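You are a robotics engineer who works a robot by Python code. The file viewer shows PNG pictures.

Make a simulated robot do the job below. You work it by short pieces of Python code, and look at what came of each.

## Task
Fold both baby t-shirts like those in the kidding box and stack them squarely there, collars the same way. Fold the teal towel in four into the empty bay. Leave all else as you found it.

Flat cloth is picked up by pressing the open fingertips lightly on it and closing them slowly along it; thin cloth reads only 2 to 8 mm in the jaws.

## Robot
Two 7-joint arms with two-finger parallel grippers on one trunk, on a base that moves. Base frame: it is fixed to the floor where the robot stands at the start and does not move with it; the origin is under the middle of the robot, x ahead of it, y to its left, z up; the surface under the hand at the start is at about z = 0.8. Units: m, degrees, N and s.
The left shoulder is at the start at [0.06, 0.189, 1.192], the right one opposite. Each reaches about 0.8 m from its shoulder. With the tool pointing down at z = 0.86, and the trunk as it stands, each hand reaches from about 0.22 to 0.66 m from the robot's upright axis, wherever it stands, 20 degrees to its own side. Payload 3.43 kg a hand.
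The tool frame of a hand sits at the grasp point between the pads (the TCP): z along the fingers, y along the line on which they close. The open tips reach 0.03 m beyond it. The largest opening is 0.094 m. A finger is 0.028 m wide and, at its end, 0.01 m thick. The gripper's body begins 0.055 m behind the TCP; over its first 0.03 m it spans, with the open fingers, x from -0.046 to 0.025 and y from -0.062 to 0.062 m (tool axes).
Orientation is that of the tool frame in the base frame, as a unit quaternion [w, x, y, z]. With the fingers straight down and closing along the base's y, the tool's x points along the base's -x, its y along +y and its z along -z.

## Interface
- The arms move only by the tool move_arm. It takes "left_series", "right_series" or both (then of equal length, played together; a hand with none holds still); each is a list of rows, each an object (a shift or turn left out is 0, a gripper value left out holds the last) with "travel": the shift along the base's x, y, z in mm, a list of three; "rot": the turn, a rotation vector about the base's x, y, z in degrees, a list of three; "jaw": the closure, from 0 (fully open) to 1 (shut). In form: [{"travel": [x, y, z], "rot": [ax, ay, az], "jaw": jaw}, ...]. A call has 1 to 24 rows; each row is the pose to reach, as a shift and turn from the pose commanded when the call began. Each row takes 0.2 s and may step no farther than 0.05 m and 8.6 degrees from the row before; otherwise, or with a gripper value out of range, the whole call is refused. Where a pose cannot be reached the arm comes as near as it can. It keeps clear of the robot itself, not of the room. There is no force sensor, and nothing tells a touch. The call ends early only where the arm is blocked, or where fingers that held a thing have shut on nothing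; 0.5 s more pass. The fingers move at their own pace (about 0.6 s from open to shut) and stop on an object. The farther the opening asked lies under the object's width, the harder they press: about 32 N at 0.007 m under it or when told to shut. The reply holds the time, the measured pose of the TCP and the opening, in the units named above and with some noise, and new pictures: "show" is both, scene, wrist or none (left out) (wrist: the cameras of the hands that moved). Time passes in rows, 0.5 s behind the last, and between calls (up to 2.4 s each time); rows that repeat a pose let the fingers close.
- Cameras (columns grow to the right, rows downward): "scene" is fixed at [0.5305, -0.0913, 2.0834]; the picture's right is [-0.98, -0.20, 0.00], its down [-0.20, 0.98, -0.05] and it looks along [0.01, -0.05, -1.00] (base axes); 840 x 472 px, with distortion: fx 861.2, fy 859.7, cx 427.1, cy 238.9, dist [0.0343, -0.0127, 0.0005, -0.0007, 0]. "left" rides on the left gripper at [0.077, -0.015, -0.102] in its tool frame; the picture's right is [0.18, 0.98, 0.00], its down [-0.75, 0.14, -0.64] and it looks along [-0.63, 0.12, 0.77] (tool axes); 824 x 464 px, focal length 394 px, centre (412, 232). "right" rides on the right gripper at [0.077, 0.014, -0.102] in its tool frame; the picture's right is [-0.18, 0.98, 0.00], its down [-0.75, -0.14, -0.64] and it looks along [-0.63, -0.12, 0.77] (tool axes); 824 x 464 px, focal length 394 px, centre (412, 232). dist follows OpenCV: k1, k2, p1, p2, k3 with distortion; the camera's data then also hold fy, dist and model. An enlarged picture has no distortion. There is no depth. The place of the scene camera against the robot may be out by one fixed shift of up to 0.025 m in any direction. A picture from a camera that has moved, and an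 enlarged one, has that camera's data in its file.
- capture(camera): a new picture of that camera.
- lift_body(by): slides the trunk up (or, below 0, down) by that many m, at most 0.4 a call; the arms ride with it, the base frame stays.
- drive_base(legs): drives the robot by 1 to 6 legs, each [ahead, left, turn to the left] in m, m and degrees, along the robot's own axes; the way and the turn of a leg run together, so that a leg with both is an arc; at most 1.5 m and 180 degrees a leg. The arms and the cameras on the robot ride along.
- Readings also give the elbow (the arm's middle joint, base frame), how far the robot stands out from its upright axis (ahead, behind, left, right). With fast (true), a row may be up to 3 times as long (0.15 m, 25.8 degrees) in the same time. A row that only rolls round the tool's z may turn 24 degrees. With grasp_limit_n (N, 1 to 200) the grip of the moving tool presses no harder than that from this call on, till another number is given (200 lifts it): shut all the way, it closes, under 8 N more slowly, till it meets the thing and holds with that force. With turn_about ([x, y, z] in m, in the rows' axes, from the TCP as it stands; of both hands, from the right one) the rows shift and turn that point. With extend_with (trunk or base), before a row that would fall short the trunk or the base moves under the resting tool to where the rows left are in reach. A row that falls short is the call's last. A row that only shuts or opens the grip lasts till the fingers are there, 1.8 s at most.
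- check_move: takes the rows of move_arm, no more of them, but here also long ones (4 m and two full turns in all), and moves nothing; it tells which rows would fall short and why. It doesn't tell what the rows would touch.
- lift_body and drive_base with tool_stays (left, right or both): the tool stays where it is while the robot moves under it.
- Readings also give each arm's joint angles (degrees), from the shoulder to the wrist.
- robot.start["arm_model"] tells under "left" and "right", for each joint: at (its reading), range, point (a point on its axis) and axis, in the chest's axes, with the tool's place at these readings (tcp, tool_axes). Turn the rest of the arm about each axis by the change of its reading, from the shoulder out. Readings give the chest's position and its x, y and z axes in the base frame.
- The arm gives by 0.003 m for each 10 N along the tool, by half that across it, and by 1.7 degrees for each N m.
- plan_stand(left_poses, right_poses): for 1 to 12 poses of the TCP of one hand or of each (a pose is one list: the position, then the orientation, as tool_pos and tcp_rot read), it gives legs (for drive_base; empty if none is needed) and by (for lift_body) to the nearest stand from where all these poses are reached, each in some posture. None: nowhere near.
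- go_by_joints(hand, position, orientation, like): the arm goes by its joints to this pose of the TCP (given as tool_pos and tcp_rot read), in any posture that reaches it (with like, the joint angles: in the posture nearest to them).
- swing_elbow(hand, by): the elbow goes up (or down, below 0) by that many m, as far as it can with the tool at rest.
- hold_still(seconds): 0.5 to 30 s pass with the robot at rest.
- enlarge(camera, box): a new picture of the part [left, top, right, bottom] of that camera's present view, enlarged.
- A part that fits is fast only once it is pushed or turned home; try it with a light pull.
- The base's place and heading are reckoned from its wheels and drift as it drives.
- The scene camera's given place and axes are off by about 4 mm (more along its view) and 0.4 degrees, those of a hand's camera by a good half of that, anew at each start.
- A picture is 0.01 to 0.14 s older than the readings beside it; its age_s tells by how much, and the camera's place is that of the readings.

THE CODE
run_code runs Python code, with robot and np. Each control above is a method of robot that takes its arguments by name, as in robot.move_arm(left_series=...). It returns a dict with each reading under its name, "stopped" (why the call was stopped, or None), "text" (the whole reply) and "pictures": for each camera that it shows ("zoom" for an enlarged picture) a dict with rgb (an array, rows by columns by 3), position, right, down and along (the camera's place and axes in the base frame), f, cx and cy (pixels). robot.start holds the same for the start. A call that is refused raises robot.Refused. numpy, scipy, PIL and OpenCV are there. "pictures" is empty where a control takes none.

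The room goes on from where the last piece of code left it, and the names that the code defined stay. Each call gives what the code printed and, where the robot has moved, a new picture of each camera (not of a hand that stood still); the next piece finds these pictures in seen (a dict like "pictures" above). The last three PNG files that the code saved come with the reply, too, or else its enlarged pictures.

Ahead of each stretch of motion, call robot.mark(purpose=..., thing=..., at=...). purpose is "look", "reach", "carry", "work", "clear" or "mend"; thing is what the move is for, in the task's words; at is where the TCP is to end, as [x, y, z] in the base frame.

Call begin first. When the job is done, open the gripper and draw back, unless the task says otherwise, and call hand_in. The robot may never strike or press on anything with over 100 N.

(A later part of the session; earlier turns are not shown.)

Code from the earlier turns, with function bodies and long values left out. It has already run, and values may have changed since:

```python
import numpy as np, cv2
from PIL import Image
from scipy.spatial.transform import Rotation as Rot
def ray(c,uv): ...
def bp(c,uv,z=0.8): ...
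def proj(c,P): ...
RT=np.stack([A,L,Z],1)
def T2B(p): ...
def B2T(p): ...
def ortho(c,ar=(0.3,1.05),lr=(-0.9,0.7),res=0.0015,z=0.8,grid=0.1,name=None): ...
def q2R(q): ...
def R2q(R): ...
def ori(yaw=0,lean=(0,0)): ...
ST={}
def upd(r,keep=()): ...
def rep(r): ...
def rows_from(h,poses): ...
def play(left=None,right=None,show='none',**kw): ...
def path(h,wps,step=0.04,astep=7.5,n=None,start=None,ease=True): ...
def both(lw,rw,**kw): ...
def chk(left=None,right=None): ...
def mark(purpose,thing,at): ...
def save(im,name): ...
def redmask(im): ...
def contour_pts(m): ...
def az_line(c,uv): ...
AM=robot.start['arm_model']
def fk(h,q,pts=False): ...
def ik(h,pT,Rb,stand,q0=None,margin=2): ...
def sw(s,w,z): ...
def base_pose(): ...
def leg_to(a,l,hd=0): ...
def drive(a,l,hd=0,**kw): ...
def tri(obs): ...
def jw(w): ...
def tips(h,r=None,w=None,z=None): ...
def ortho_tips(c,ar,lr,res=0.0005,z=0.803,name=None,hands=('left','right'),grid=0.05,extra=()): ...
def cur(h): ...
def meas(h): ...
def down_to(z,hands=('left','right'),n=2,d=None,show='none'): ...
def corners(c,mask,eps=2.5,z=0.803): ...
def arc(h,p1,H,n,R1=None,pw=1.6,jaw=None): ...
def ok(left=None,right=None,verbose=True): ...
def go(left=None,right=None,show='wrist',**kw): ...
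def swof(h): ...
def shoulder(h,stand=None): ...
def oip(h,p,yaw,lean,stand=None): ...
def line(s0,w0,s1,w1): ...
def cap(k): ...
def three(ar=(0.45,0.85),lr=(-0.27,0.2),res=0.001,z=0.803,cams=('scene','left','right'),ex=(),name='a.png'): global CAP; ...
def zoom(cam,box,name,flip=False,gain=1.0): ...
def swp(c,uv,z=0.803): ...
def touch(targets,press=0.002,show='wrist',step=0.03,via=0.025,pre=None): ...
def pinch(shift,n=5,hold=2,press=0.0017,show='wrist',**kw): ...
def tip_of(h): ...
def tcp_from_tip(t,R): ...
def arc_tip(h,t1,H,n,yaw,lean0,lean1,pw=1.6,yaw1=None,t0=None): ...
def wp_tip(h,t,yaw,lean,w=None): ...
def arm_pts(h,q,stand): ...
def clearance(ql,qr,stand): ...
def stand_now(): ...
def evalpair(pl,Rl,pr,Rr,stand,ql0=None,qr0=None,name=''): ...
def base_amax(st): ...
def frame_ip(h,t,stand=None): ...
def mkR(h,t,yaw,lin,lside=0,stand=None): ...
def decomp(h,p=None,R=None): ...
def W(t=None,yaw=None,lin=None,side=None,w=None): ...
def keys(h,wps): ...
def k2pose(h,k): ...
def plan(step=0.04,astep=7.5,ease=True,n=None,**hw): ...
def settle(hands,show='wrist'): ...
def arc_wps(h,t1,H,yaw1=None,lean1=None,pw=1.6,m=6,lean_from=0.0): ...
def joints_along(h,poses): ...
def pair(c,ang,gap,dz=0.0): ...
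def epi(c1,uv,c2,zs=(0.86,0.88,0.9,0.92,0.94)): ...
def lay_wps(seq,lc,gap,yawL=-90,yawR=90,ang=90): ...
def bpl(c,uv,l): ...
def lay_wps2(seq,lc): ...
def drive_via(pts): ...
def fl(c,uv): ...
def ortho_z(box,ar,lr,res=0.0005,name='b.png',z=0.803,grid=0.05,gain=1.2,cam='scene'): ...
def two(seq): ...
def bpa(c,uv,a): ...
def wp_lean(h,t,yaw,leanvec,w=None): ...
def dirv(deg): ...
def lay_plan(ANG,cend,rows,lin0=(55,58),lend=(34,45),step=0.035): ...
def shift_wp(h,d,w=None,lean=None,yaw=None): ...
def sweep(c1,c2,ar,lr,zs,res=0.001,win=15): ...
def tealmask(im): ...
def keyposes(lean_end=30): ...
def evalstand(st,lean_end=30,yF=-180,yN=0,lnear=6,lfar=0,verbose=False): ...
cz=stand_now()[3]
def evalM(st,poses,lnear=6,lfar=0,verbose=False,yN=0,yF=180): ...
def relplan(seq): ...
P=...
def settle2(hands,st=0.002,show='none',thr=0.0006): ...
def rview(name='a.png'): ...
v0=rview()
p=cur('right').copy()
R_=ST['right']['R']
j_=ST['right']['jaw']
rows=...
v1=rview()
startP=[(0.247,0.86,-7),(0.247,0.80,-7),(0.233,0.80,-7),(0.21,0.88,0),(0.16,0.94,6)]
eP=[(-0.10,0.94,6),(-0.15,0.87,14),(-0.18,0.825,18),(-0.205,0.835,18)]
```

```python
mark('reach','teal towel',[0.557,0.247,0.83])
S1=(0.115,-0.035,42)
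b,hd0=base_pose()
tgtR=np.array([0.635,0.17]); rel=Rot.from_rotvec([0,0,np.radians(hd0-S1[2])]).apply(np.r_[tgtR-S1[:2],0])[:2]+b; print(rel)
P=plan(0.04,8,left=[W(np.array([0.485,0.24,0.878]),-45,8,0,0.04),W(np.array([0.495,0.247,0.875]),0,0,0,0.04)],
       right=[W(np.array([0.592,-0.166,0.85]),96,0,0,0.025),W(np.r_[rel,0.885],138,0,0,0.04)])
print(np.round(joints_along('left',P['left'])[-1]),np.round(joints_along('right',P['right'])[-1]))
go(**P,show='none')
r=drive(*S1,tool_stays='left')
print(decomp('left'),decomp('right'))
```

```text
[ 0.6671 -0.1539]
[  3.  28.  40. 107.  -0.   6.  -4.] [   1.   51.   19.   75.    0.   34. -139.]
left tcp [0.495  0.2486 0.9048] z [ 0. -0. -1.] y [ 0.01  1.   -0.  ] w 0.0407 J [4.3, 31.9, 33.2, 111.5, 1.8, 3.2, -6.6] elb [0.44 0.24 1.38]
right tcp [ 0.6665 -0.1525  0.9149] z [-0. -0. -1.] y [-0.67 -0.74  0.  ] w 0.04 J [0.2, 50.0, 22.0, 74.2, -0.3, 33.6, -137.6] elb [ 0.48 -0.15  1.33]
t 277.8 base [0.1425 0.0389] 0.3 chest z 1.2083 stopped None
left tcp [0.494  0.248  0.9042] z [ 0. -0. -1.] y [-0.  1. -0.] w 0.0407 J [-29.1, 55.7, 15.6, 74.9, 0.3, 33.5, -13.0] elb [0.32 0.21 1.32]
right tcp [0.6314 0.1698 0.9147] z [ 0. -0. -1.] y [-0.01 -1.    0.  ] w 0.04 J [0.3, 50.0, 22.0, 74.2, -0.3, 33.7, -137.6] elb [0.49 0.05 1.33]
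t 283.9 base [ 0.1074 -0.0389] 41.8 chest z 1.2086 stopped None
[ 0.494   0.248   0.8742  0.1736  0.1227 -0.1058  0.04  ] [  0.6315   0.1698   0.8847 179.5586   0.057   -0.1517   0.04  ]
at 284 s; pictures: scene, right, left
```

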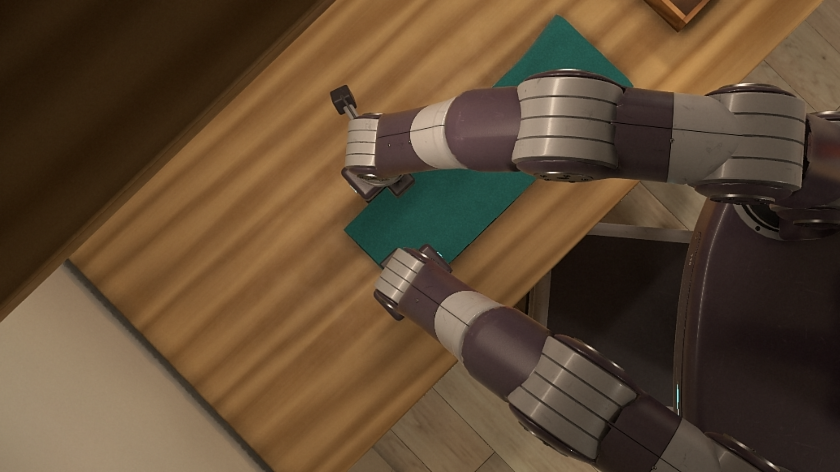

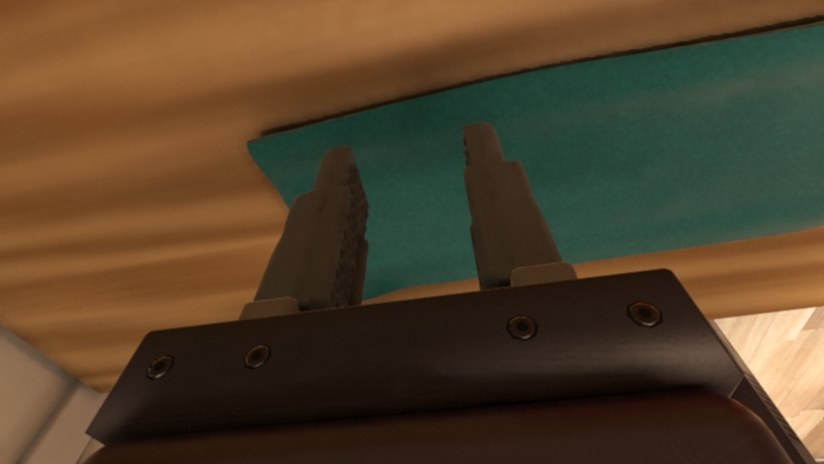

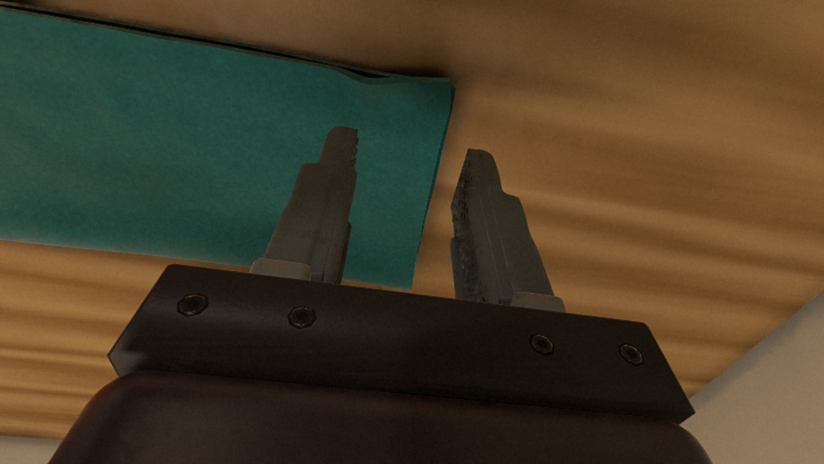

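```python
three((0.44,0.68),(0.10,0.32),0.0004,0.806,cams=('left','right'))
im=np.array(Image.open('a.png')); save(np.clip(im*1.5,0,255).astype(np.uint8),'a.png')
print(ST['r']['text'])
```

```text
t: 283.9
left_tool_pos: [0.5482, -0.0706, 0.9042]
left_tcp_rot: [0.001, 0.291, 0.957, -0.001]
left_width: 0.0407
left_joint angles: [-29.1, 55.7, 15.6, 74.9, 0.3, 33.5, -13.0]
left_elbow: [0.3781, -0.0049, 1.316]
right_tool_pos: [0.6184, -0.2123, 0.9147]
right_tcp_rot: [0.001, 0.955, -0.296, 0.001]
right_width: 0.04
right_joint angles: [0.3, 50.0, 22.0, 74.2, -0.3, 33.7, -137.6]
right_elbow: [0.4379, -0.2351, 1.3269]
trunk travel left (down, up): [-0.781, 0.209]
robot x, y, heading: [0.0673, -0.0923, 7.8]
stands out: [0.6, 0.25, 0.28, 0.28]
chest position: [0.0749, -0.0957, 1.2086]
chest axes: [[0.9902, 0.1394, -0.0023], [-0.1394, 0.9902, 0.0009], [0.0024, -0.0006, 1.0]]
at 284 s; pictures: a.png
```

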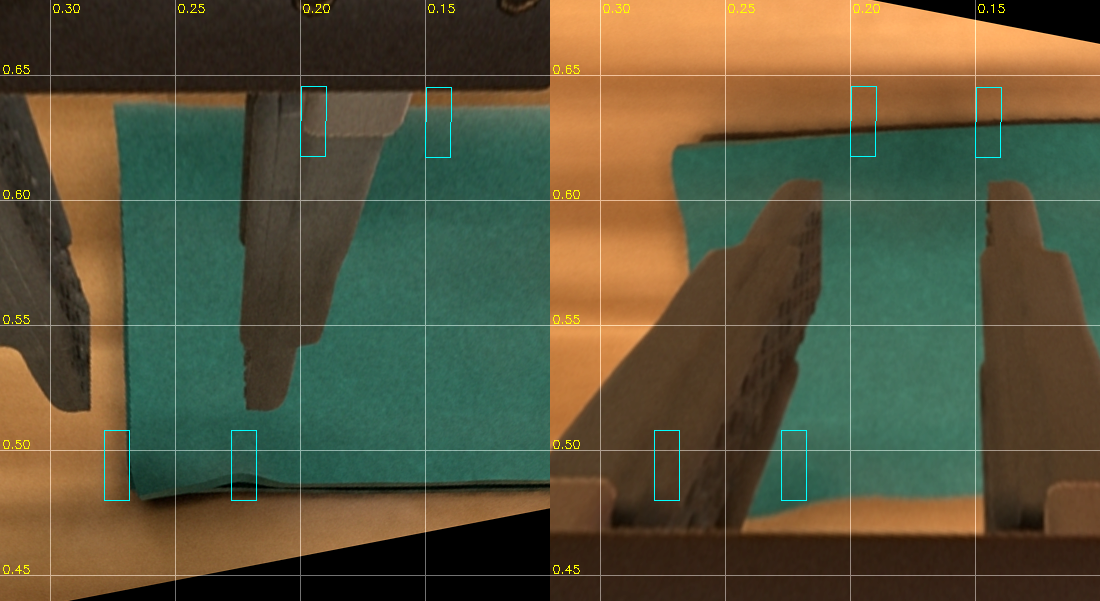

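```python
tL=np.array([0.499,0.254,0.810]); tR=np.array([0.607,0.251,0.804])
P=plan(0.03,6,left=[wp_lean('left',tL+[-0.002,-0.002,0.04],0,(4,-4),0.042),wp_lean('left',tL+[0,0,0.012],0,(5,-7),0.042),wp_lean('left',tL,0,(5,-7),0.042)],
       right=[wp_lean('right',tR+[0.008,-0.02,0.045],180,(0,-4),0.042),wp_lean('right',tR+[0,0,0.012],180,(0,-7),0.042),wp_lean('right',tR,180,(0,-7),0.042)])
print(np.round(joints_along('left',P['left'])[-1]),np.round(joints_along('right',P['right'])[-1]))
go(**P,show='wrist')
print({h:meas(h)-cur(h) for h in ('left','right')})
three((0.44,0.68),(0.16,0.32),0.0004,0.804,cams=('left','right'))
im=np.array(Image.open('a.png')); save(np.clip(im*1.5,0,255).astype(np.uint8),'a.png')
```

```text
[-24.  66.  17.  66.  17.  29. -32.] [ -10.   81.    9.   44.   -5.   52. -125.]
left tcp [0.4959 0.258  0.8398] z [ 0.09 -0.12 -0.99] y [ 0.    0.99 -0.12] w 0.0407 J [-24.6, 64.4, 18.0, 68.5, 18.1, 27.5, -33.2] elb [0.32 0.23 1.26]
right tcp [0.6069 0.2552 0.8334] z [-0.   -0.12 -0.99] y [-0.   -0.99  0.12] w 0.0429 J [-10.5, 77.8, 11.2, 47.2, -5.8, 49.4, -123.4] elb [0.48 0.11 1.21]
t 285.7 base [ 0.1074 -0.0387] 41.8 chest z 1.2085 stopped None
{'left': array([-0.0005,  0.0004,  0.0001]), 'right': array([-0.0001,  0.0006, -0.0004])}
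at 286 s; pictures: scene, right, left, a.png
```

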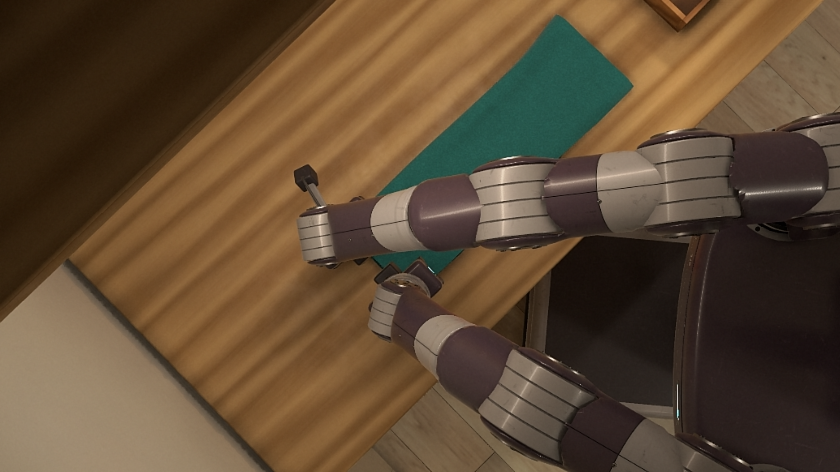

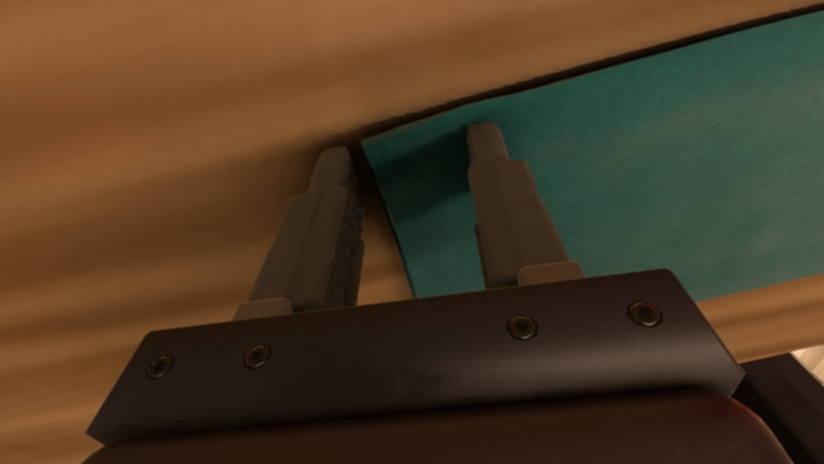

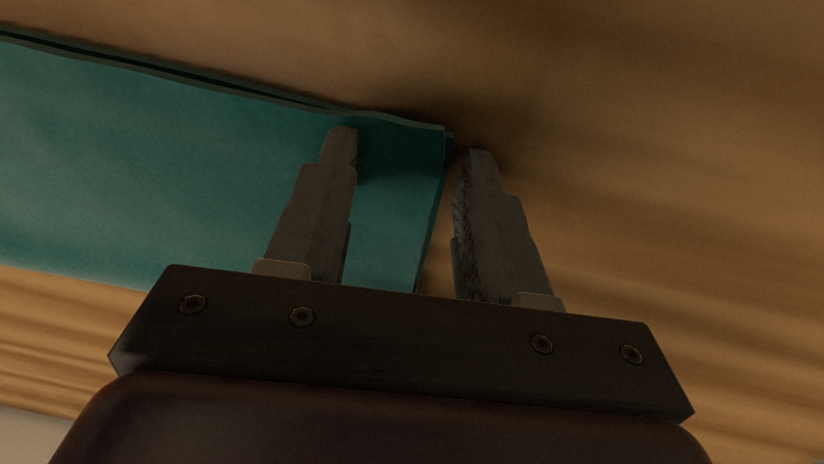

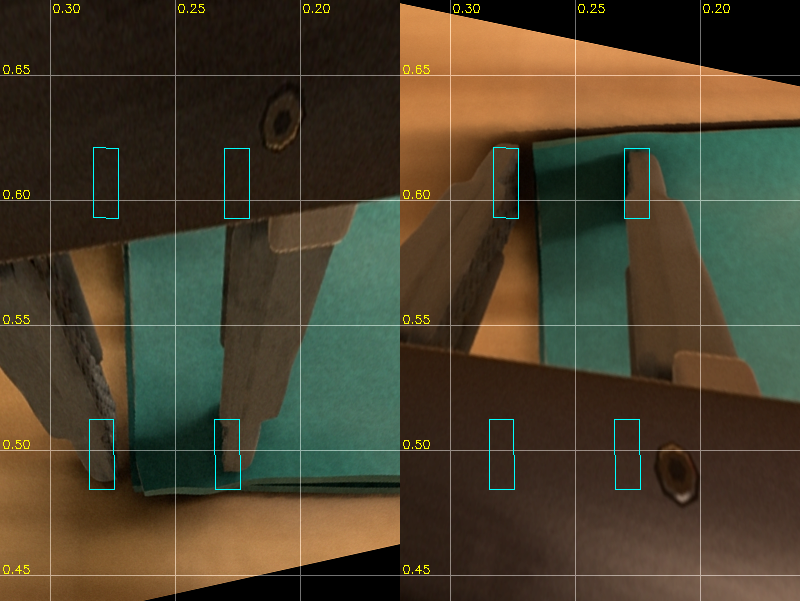

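```python
play(**{h:[(T2B(cur(h)-[0,0,0.004]),ST[h]['R'],ST[h]['jaw'])] for h in ('left','right')})
settle2(('left','right'),st=0.0025,thr=0.0008)
r=pinch({'left':(0,-0.015),'right':(0,-0.015)},n=6,hold=2,press=0.0015)
zl=zoom('left',[250,50,560,225],'a.png',gain=1.7); zr=zoom('right',[250,50,560,225],'b.png',gain=1.6)
```

```text
give {'left': 0.0024, 'right': 0.0004} {'left': 0.8057, 'right': 0.7998}
give {'left': 0.0024, 'right': 0.0011} {'left': 0.8057, 'right': 0.7973}
left tcp [0.4969 0.2437 0.8392] z [ 0.09 -0.12 -0.99] y [ 0.01  0.99 -0.12] w 0.0089 J [-26.4, 63.9, 18.6, 69.2, 18.4, 26.2, -32.1] elb [0.32 0.22 1.26]
right tcp [0.6069 0.2411 0.8288] z [-0.   -0.13 -0.99] y [-0.   -0.99  0.13] w 0.0122 J [-9.5, 76.0, 13.2, 49.8, -6.2, 46.9, -124.0] elb [0.48 0.11 1.22]
t 293.8 base [ 0.1074 -0.0387] 41.8 chest z 1.2087 stopped None
at 294 s; pictures: scene, right, left, a.png, b.png
```

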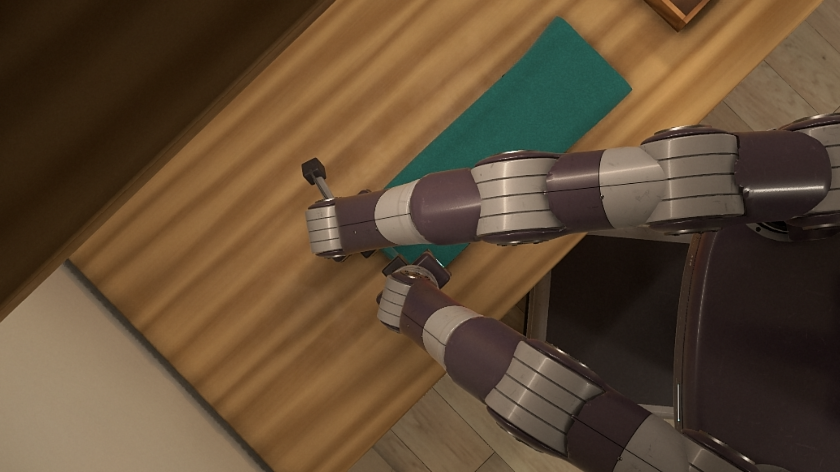

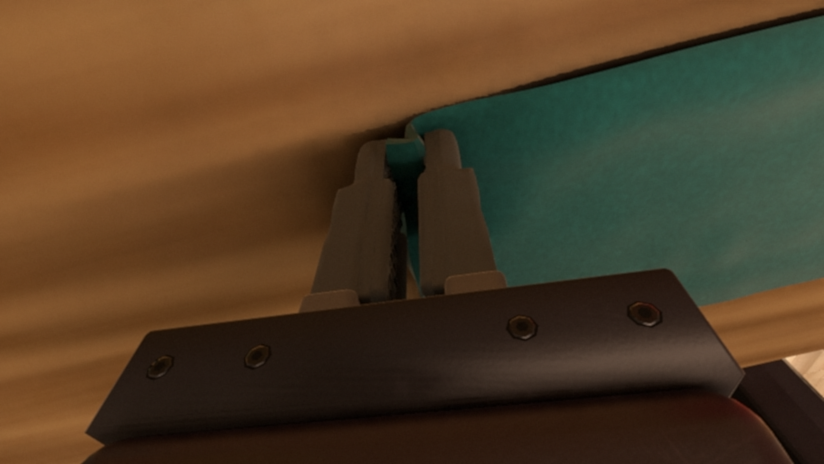

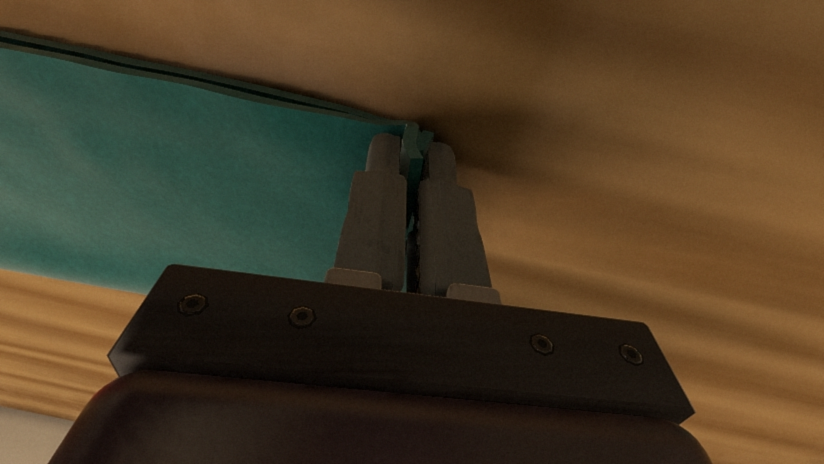

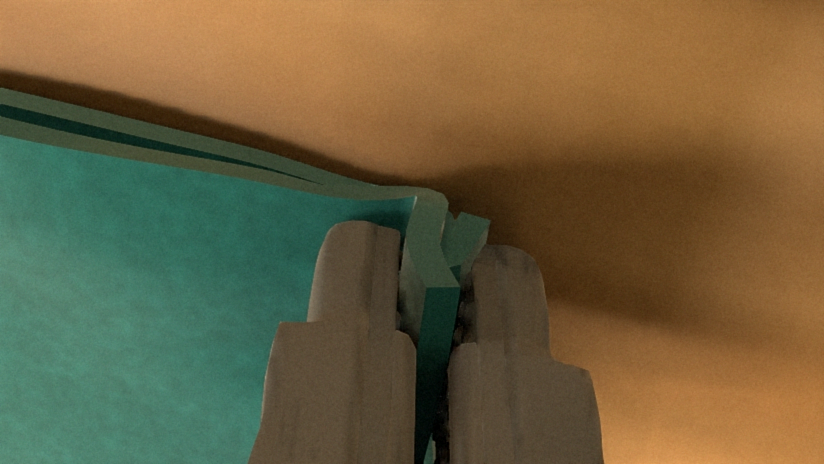

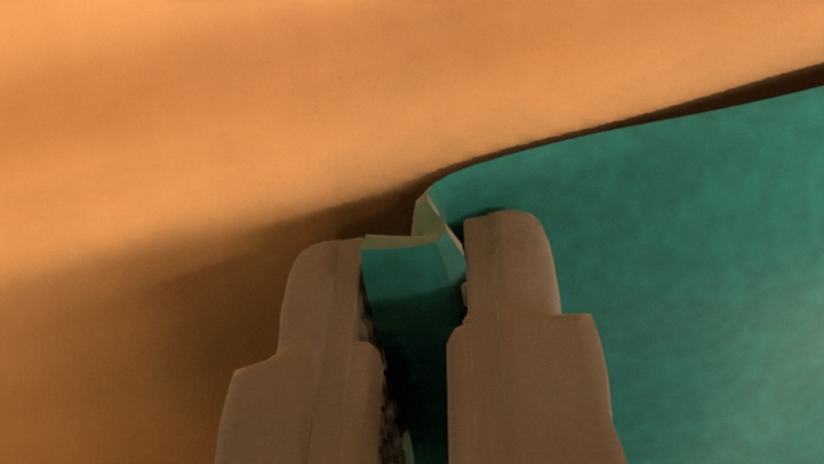

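```python
kl=decomp('left');kr=decomp('right'); print(kl,kr)
mark('work','teal towel',[0.555,-0.175,0.855])
def both(dl,z,ln,da=0,yF=180,lnear=5,w=None,dz=0.007):
    return (wp_lean('left',[kl[0]+da,kl[1]+dl,z+dz],0,(lnear,ln),w),wp_lean('right',[kr[0]+da,kr[1]+dl,z],yF,(0,ln),w))
def seq2(L): 
    ws=[both(*x) if not isinstance(x,dict) else both(**x) for x in L]; return dict(left=[w[0] for w in ws],right=[w[1] for w in ws])
P=plan(0.018,5,**seq2([(-0.006,0.825,-6),(-0.02,0.86,-2),(-0.042,0.888,3)]))
go(**P,show='wrist')
```

```text
[ 0.499   0.239   0.8069 -0.      3.4775 -7.8681  0.    ] [  0.607    0.236    0.7971 180.      -5.2632  -4.615    0.    ]
left tcp [0.496  0.1955 0.9253] z [ 0.09  0.05 -0.99] y [-0.    1.    0.05] w 0.0081 J [-36.6, 48.3, 18.6, 82.2, -5.7, 25.7, -0.4] elb [0.31 0.17 1.34]
right tcp [0.6061 0.1935 0.9183] z [-0.    0.05 -1.  ] y [ 0.   -1.   -0.05] w 0.0118 J [-3.0, 47.4, 24.1, 75.9, 4.2, 30.5, -138.6] elb [0.48 0.06 1.33]
t 296.4 base [ 0.1074 -0.0387] 41.8 chest z 1.2085 stopped None
at 296 s; pictures: scene, right, left
```

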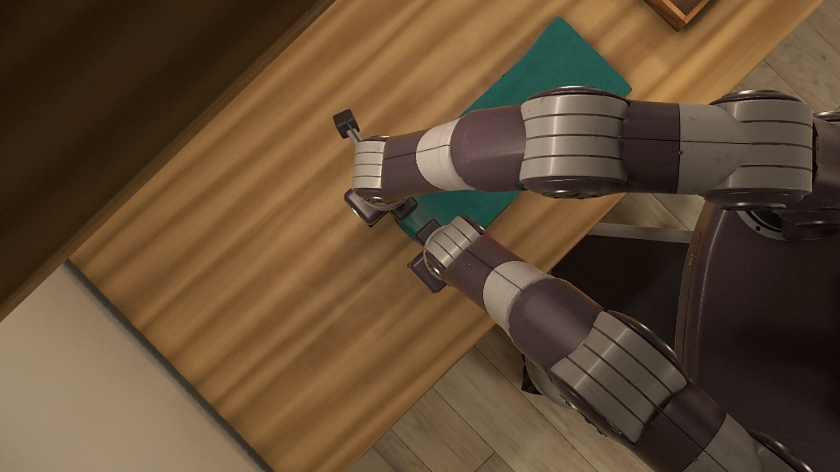

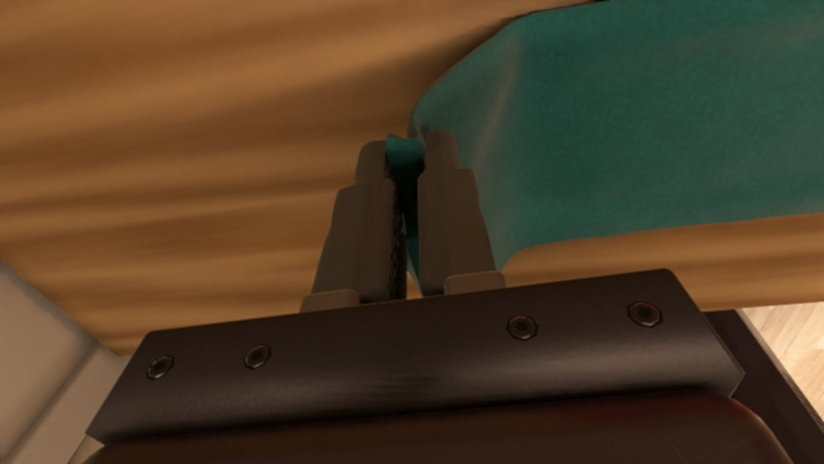

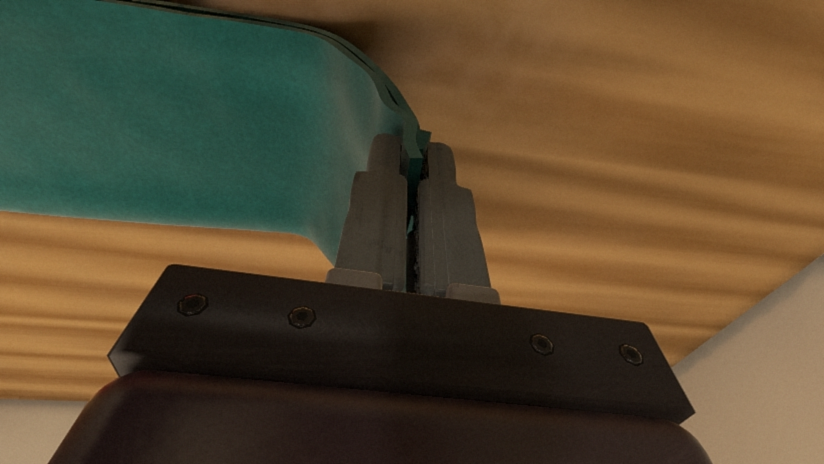

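```python
b,hd0=base_pose()
r=drive(b[0]+0.002,b[1]-0.325,hd0)
print(decomp('left'),decomp('right'))
three((0.42,0.70),(-0.26,0.12),0.0006,0.806)
im=np.array(Image.open('a.png')); save(np.clip(im*1.3,0,255).astype(np.uint8),'a.png')
```

```text
left tcp [ 0.4994 -0.1234  0.925 ] z [ 0.09  0.05 -0.99] y [-0.01  1.    0.05] w 0.0081 J [-36.6, 48.4, 18.6, 82.1, -5.8, 25.7, -0.3] elb [ 0.31 -0.15  1.34]
right tcp [ 0.6092 -0.1248  0.9183] z [-0.    0.05 -1.  ] y [ 0.01 -1.   -0.05] w 0.0118 J [-2.9, 47.4, 24.1, 76.0, 4.3, 30.5, -138.7] elb [ 0.49 -0.26  1.33]
t 299.0 base [ 0.1155 -0.3591] 42.4 chest z 1.2084 stopped None
[ 0.5019 -0.1218  0.8952  0.4696  5.2887  2.3444  0.    ] [  0.6091  -0.1232   0.8883 180.5027   1.9855   2.1781   0.    ]
at 299 s; pictures: scene, right, left, a.png
```

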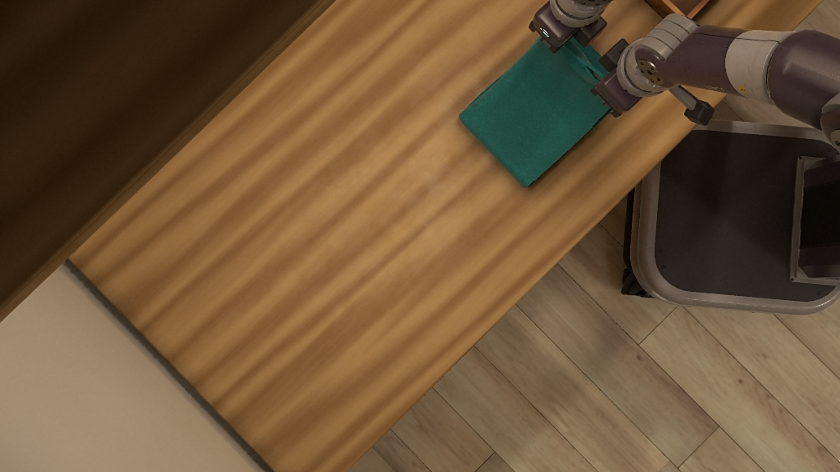

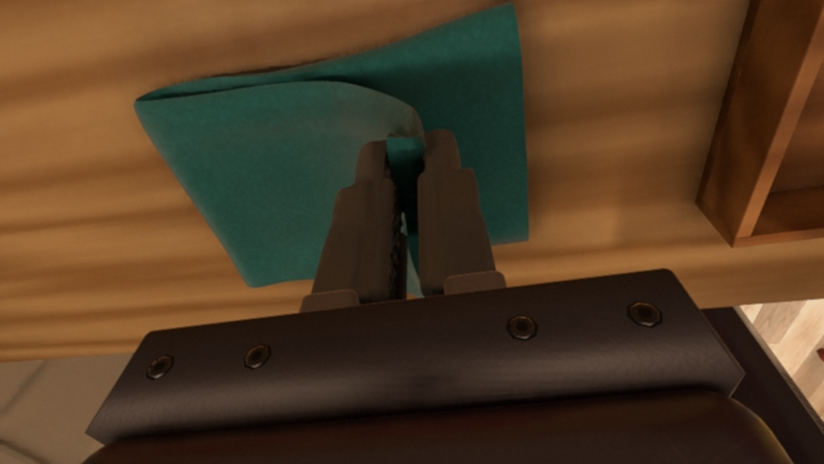

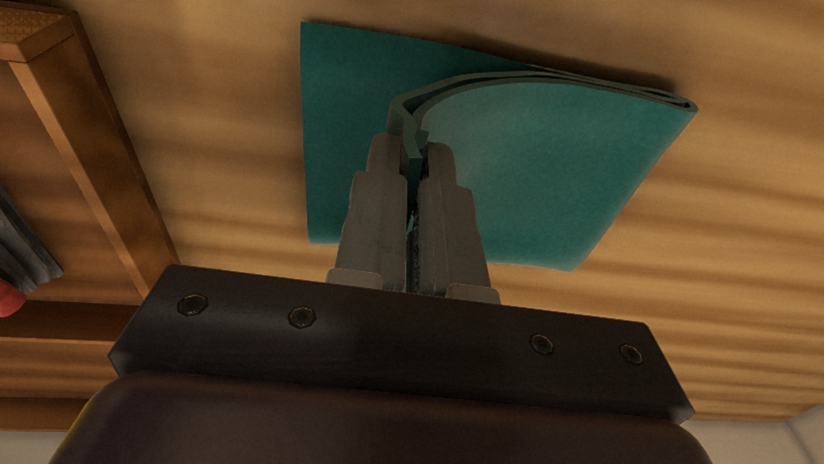

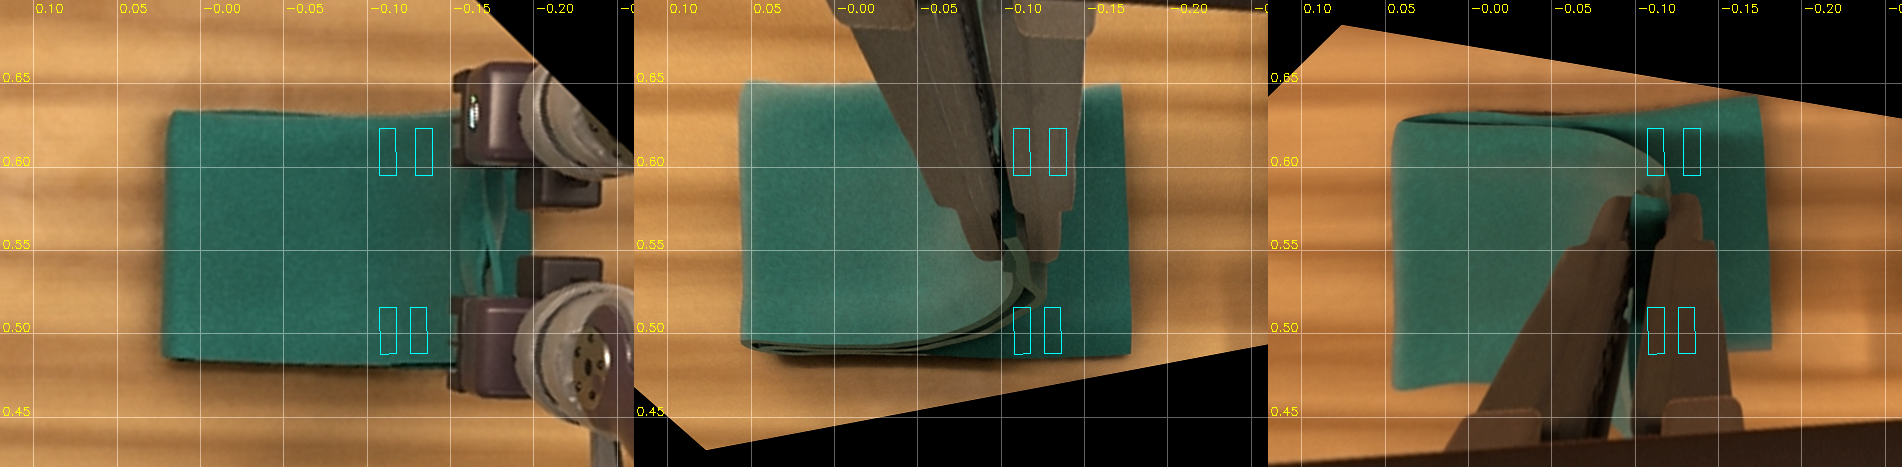

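```python
ZL=zoom('left',[280,0,720,248],'b.png',gain=1.7)
def sideview(c,a,lr,zr,res=0.0003,grid=0.02):
    zz=np.arange(zr[1],zr[0],-res); ll=np.arange(lr[1],lr[0],-res); LL,ZZ=np.meshgrid(ll,zz)
    P=T2B(np.stack([np.full(LL.size,a),LL.ravel(),ZZ.ravel()],1)); uv=proj(c,P).astype(np.float32)
    im=np.ascontiguousarray(cv2.remap(c['rgb'],uv[:,0].reshape(LL.shape),uv[:,1].reshape(LL.shape),cv2.INTER_CUBIC))
    im=np.clip(im*1.7,0,255).astype(np.uint8); ov=im.copy()
    for z in np.arange(np.ceil(zr[0]/grid)*grid,zr[1],grid):
        y=int(round((zr[1]-z)/res)); cv2.line(ov,(0,y),(im.shape[1],y),(255,255,255),1); cv2.putText(im,'%.2f'%z,(2,y-2),0,0.4,(255,255,0),1);cv2.putText(ov,'%.2f'%z,(2,y-2),0,0.4,(255,255,0),1)
    for l in np.arange(np.ceil(lr[0]/grid)*grid,lr[1],grid):
        x=int(round((lr[1]-l)/res)); cv2.line(ov,(x,0),(x,im.shape[0]),(255,255,255),1); cv2.putText(im,'%.2f'%l,(x+2,12),0,0.4,(255,255,0),1);cv2.putText(ov,'%.2f'%l,(x+2,12),0,0.4,(255,255,0),1)
    return cv2.addWeighted(ov,0.25,im,0.75,0)
save(sideview(ZL,0.485,(-0.20,0.07),(0.78,0.94)),'a.png')
```

```text
at 299 s; pictures: b.png, a.png
```

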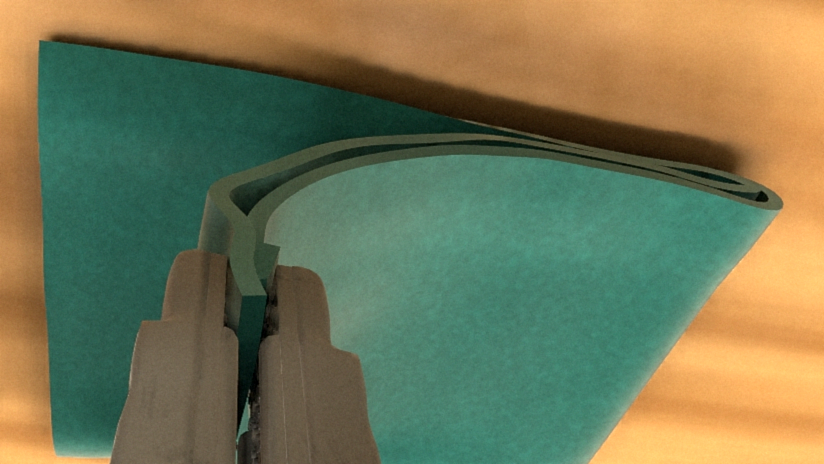

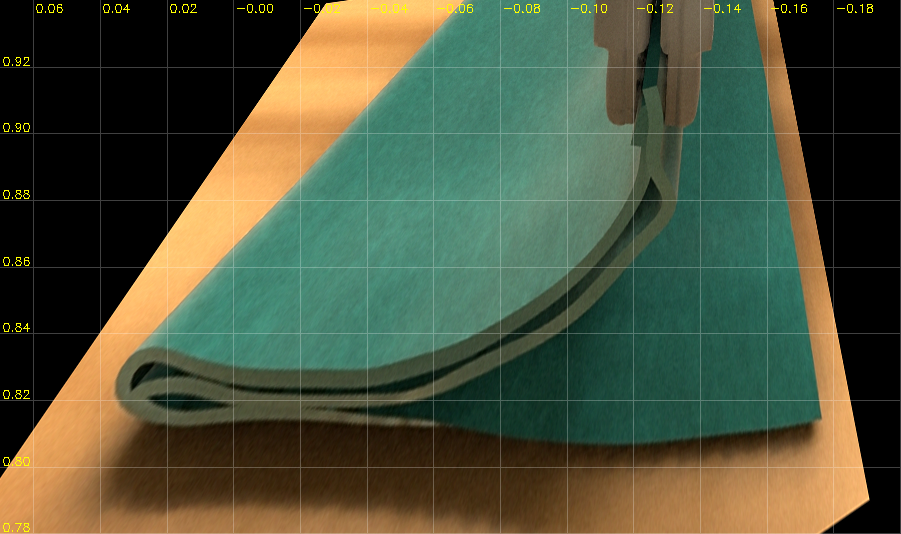

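```python
kl=decomp('left');kr=decomp('right')
def both(l,z,ln,da=0.004,yF=180,lnear=5,w=None,dz=0.007,dl=0.001):
    return (wp_lean('left',[kl[0]+da,l,z+dz],0,(lnear,ln),w),wp_lean('right',[kr[0]+da,l+dl,z],yF,(0,ln),w))
P=plan(0.015,4,**seq2([dict(l=-0.138,z=0.858,ln=10,da=0.002),dict(l=-0.149,z=0.824,ln=18,yF=178)]))
print(np.round(joints_along('left',P['left'])[-1]),np.round(joints_along('right',P['right'])[-1]))
go(**P,show='wrist')
ZL=zoom('left',[280,0,760,270],'b.png',gain=1.7)
save(sideview(ZL,0.489,(-0.21,0.07),(0.78,0.90)),'a.png')
```

```text
[-48.  59.  24.  69. -38.  31.  39.] [   6.   34.   78.   34.   33.   28. -170.]
left tcp [ 0.5036 -0.1578  0.8592] z [ 0.09  0.31 -0.95] y [-0.01  0.95  0.31] w 0.0081 J [-47.9, 57.7, 25.1, 70.2, -40.7, 29.4, 41.6] elb [ 0.33 -0.21  1.28]
right tcp [ 0.6133 -0.1558  0.8524] z [ 0.    0.31 -0.95] y [-0.04 -0.95 -0.31] w 0.0118 J [5.8, 34.1, 72.0, 43.0, 36.6, 24.3, -174.0] elb [ 0.48 -0.32  1.26]
t 300.5 base [ 0.1155 -0.3591] 42.5 chest z 1.2084 stopped None
at 300 s; pictures: scene, right, left, b.png, a.png
```

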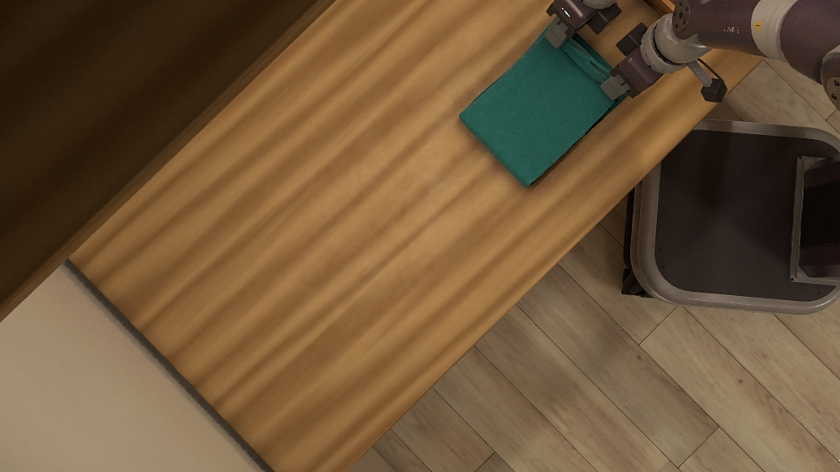

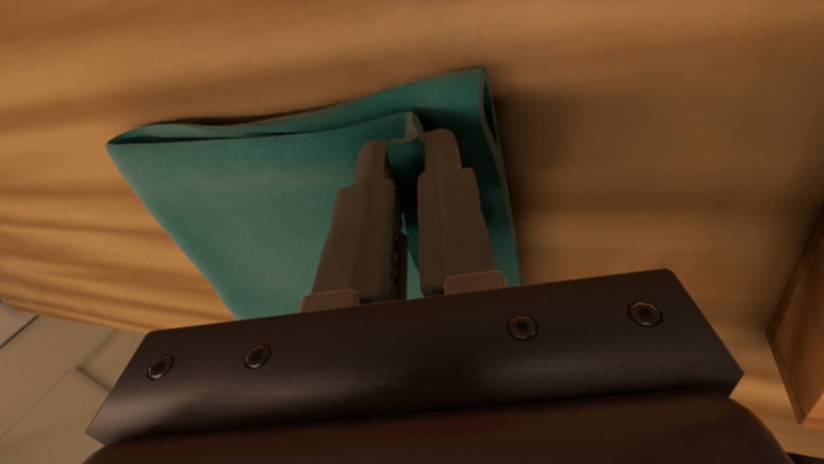

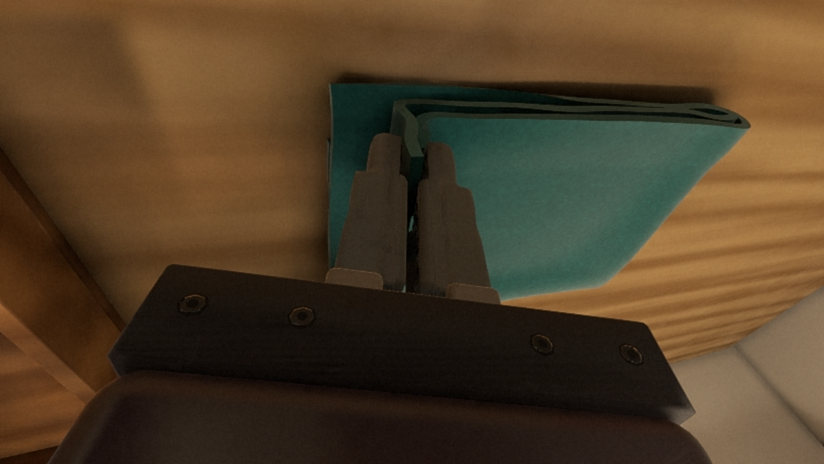

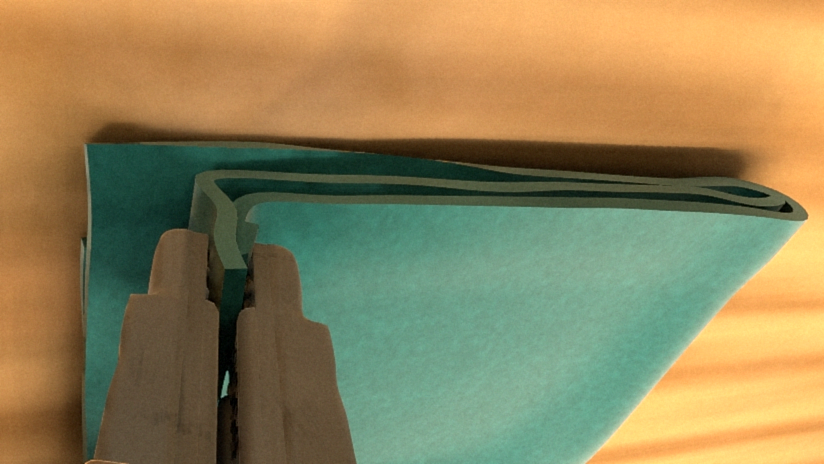

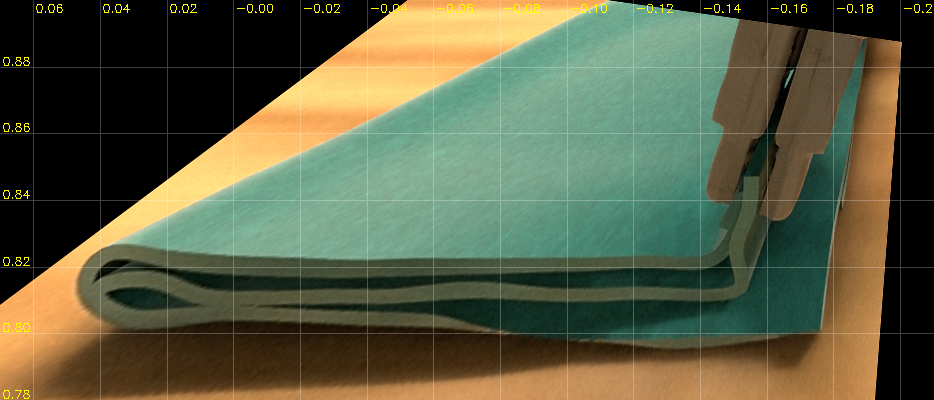

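```python
mark('clear','teal towel',[0.555,-0.19,0.92])
L=[dict(l=-0.153,z=0.822,ln=18,yF=177,w=0.018),dict(l=-0.168,z=0.820,ln=17,yF=174,w=0.026),dict(l=-0.192,z=0.821,ln=15,yF=170,w=0.026),dict(l=-0.197,z=0.85,ln=10,yF=165,w=0.026),dict(l=-0.19,z=0.885,ln=4,yF=160,w=0.03)]
P=plan(0.012,4,**seq2(L))
print(len(P['left']),np.round(joints_along('right',P['right'])[:,6]))
go(**P,show='wrist')
ZS=zoom('scene',[430,0,670,210],'b.png',gain=1.3)
ZL=zoom('left',[280,0,760,270],'c.png',gain=1.7)
save(ortho(ZS,(0.44,0.68),(-0.24,0.06),0.0004,0.815,grid=0.05),'a.png')
```

```text
10 [-170. -169. -167. -165. -159. -150. -142. -135. -130. -127.]
left tcp [ 0.5034 -0.1913  0.9222] z [ 0.09  0.07 -0.99] y [-0.    1.    0.07] w 0.0281 J [-45.9, 48.4, 20.1, 80.2, -10.2, 26.6, 12.5] elb [ 0.31 -0.2   1.34]
right tcp [ 0.6135 -0.19    0.9149] z [ 0.    0.07 -1.  ] y [-0.34 -0.94 -0.07] w 0.0296 J [4.2, 26.6, 59.2, 60.9, 5.8, 30.8, -126.5] elb [ 0.47 -0.31  1.33]
t 302.9 base [ 0.1155 -0.3591] 42.5 chest z 1.2087 stopped None
at 303 s; pictures: scene, right, left, b.png, c.png, a.png
```

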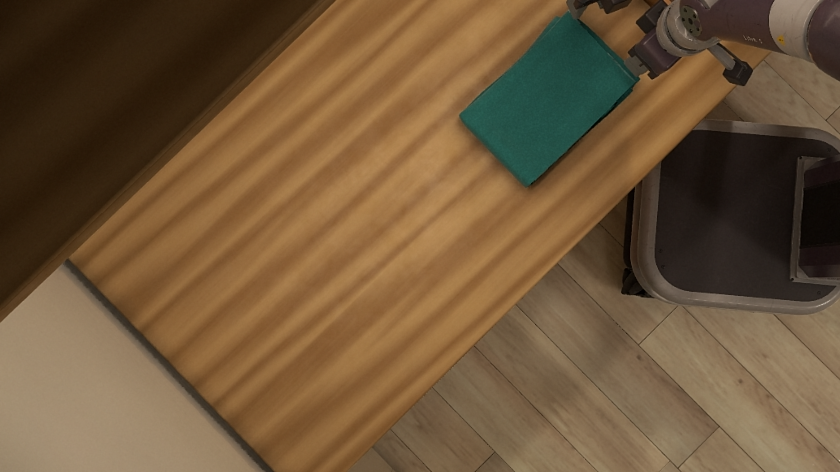

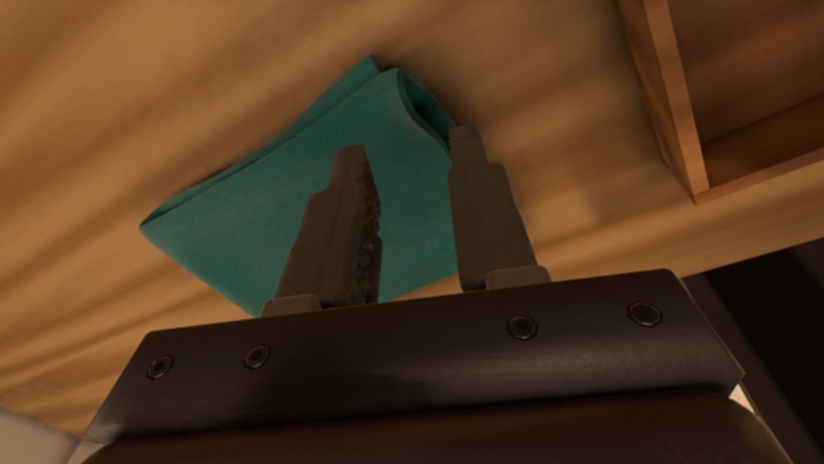

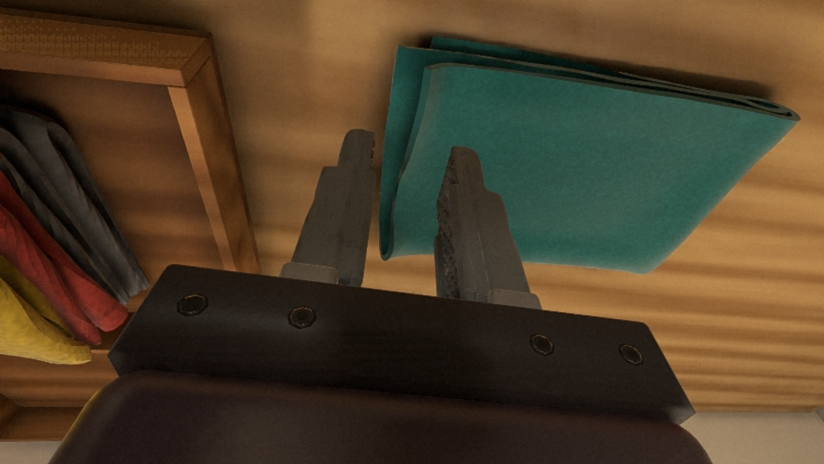

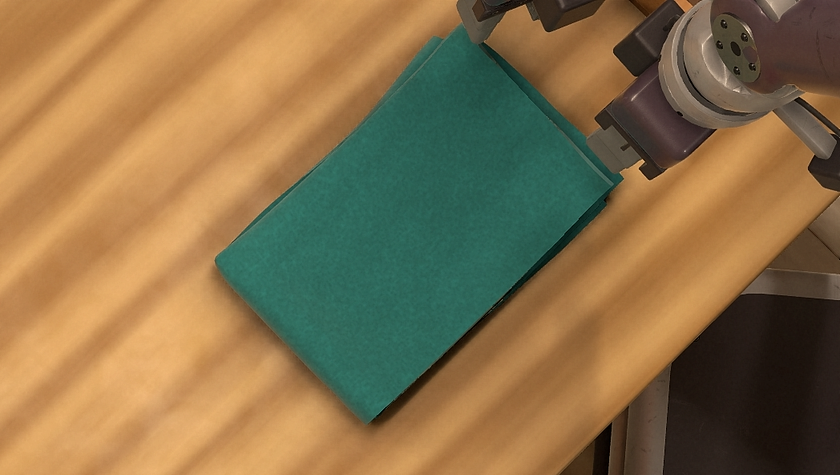

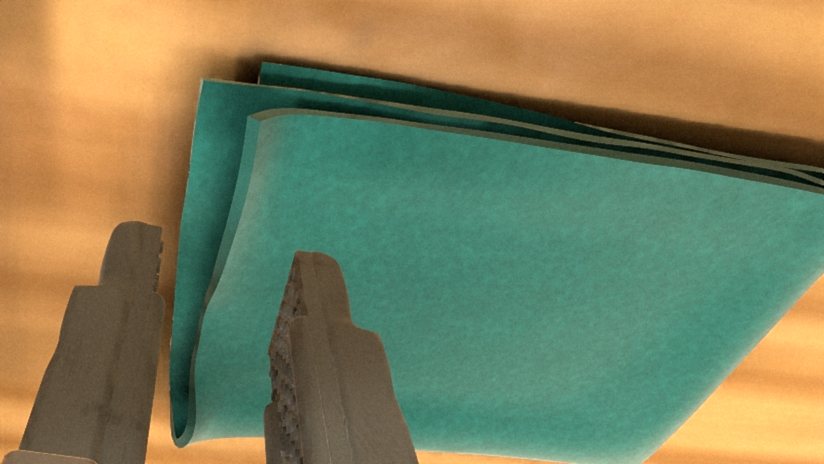

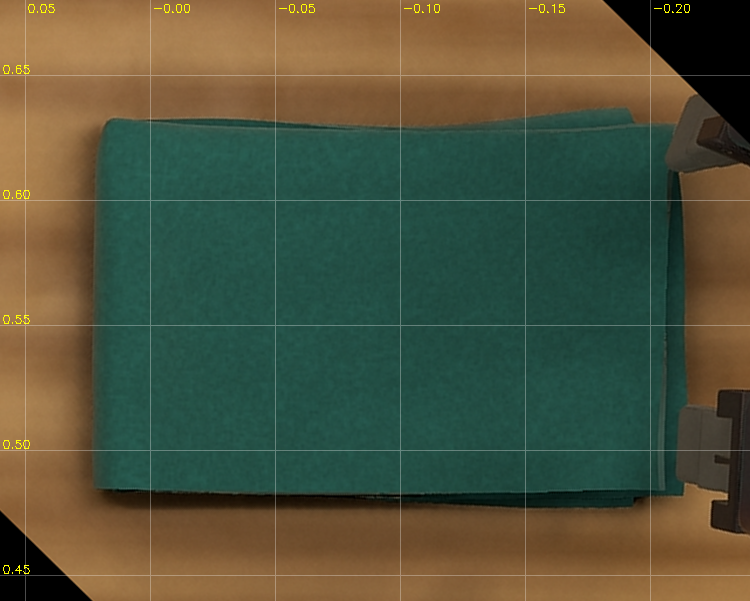

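```python
three((0.45,1.05),(-0.70,-0.10),0.001,0.85,cams=('left','right'))
im=np.array(Image.open('a.png')); save(np.clip(im*1.6,0,255).astype(np.uint8),'a.png')
three((0.44,0.70),(-0.24,0.10),0.0006,0.815,cams=('left','right'),name='b.png')
def evalC(st,lam,verbose=False,side_end=20):
    K=[((0.56,0.022,0.86),(lam,-12)),((0.56,0.022,0.808),(lam,-14)),((0.58,-0.02,0.92),(lam,-5)),((0.66,-0.10,0.97),(lam,0)),((0.82,-0.22,0.97),(lam,0)),((0.855,-0.36,0.97),(lam,0)),((0.855,-0.47,0.90),(lam,10)),((0.855,-0.55,0.835),(lam,side_end))]
    q=np.array([20,40,40,70,0,30,60.]); worst=0; mg=99
    for t,ln in K:
        R=ori(0,ln); p=np.array(t)-0.03*(RT.T@R)[:,2]
        q,e1,e2=ik('right',p,R,st,q); worst=max(worst,e1,e2); rg=np.array(AM['right']['range']); mg=min(mg,np.minimum(q-rg[:,0],rg[:,1]-q).min())
        if verbose: print(t,np.round(q),round(e1,1),round(e2,1))
    return round(float(worst),1),round(mg)
for st in [stand_now(),(0.12,-0.28,42,cz),(0.12,-0.22,42,cz),(0.13,-0.25,60,cz),(0.17,-0.25,80,cz)]:
    print(np.round(st,3),round(base_amax(st),3),[(lam,evalC(st,lam)) for lam in (5,10,15,20)])
evalC(stand_now(),15,True)
```

```text
[ 0.115 -0.359 42.5    1.209] 0.462 [(5, (13.3, 2)), (10, (11.0, 2)), (15, (9.1, 2)), (20, (7.7, 2))]
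[ 0.12  -0.28  42.     1.204] 0.466 [(5, (11.8, 2)), (10, (6.3, 2)), (15, (1.0, 2)), (20, (0.0, 6))]
[ 0.12  -0.22  42.     1.204] 0.466 [(5, (19.7, 2)), (10, (14.3, 2)), (15, (9.0, 2)), (20, (4.0, 2))]
[ 0.13  -0.25  60.     1.204] 0.465 [(5, (16.0, 2)), (10, (11.0, 2)), (15, (6.3, 2)), (20, (1.9, 2))]
[ 0.17  -0.25  80.     1.204] 0.461 [(5, (18.2, 2)), (10, (13.8, 2)), (15, (9.7, 2)), (20, (5.9, 2))]
(0.56, 0.022, 0.86) [-25.  86. -12.  56. -22.  53.  81.] 6.0 4.4
(0.56, 0.022, 0.808) [-25.  95. -12.  48. -23.  53.  82.] 9.1 6.1
(0.58, -0.02, 0.92) [-21.  69. -10.  77. -23.  44.  80.] 0.0 0.0
(0.66, -0.1, 0.97) [ -6.  57.  -9.  92. -21.  33.  66.] 0.0 0.0
(0.82, -0.22, 0.97) [ 16.  67. -13.  73. -11.  39.  34.] 0.0 0.0
(0.855, -0.36, 0.97) [ 31.  64. -12.  78.  -5.  35.  15.] 0.0 0.0
(0.855, -0.47, 0.9) [ 48.  71.  -8.  76.  24.  29. -25.] 0.0 0.0
(0.855, -0.55, 0.835) [ 61.  88. -10.  57.  36.  43. -45.] 0.0 0.0
at 303 s; pictures: a.png, b.png
```

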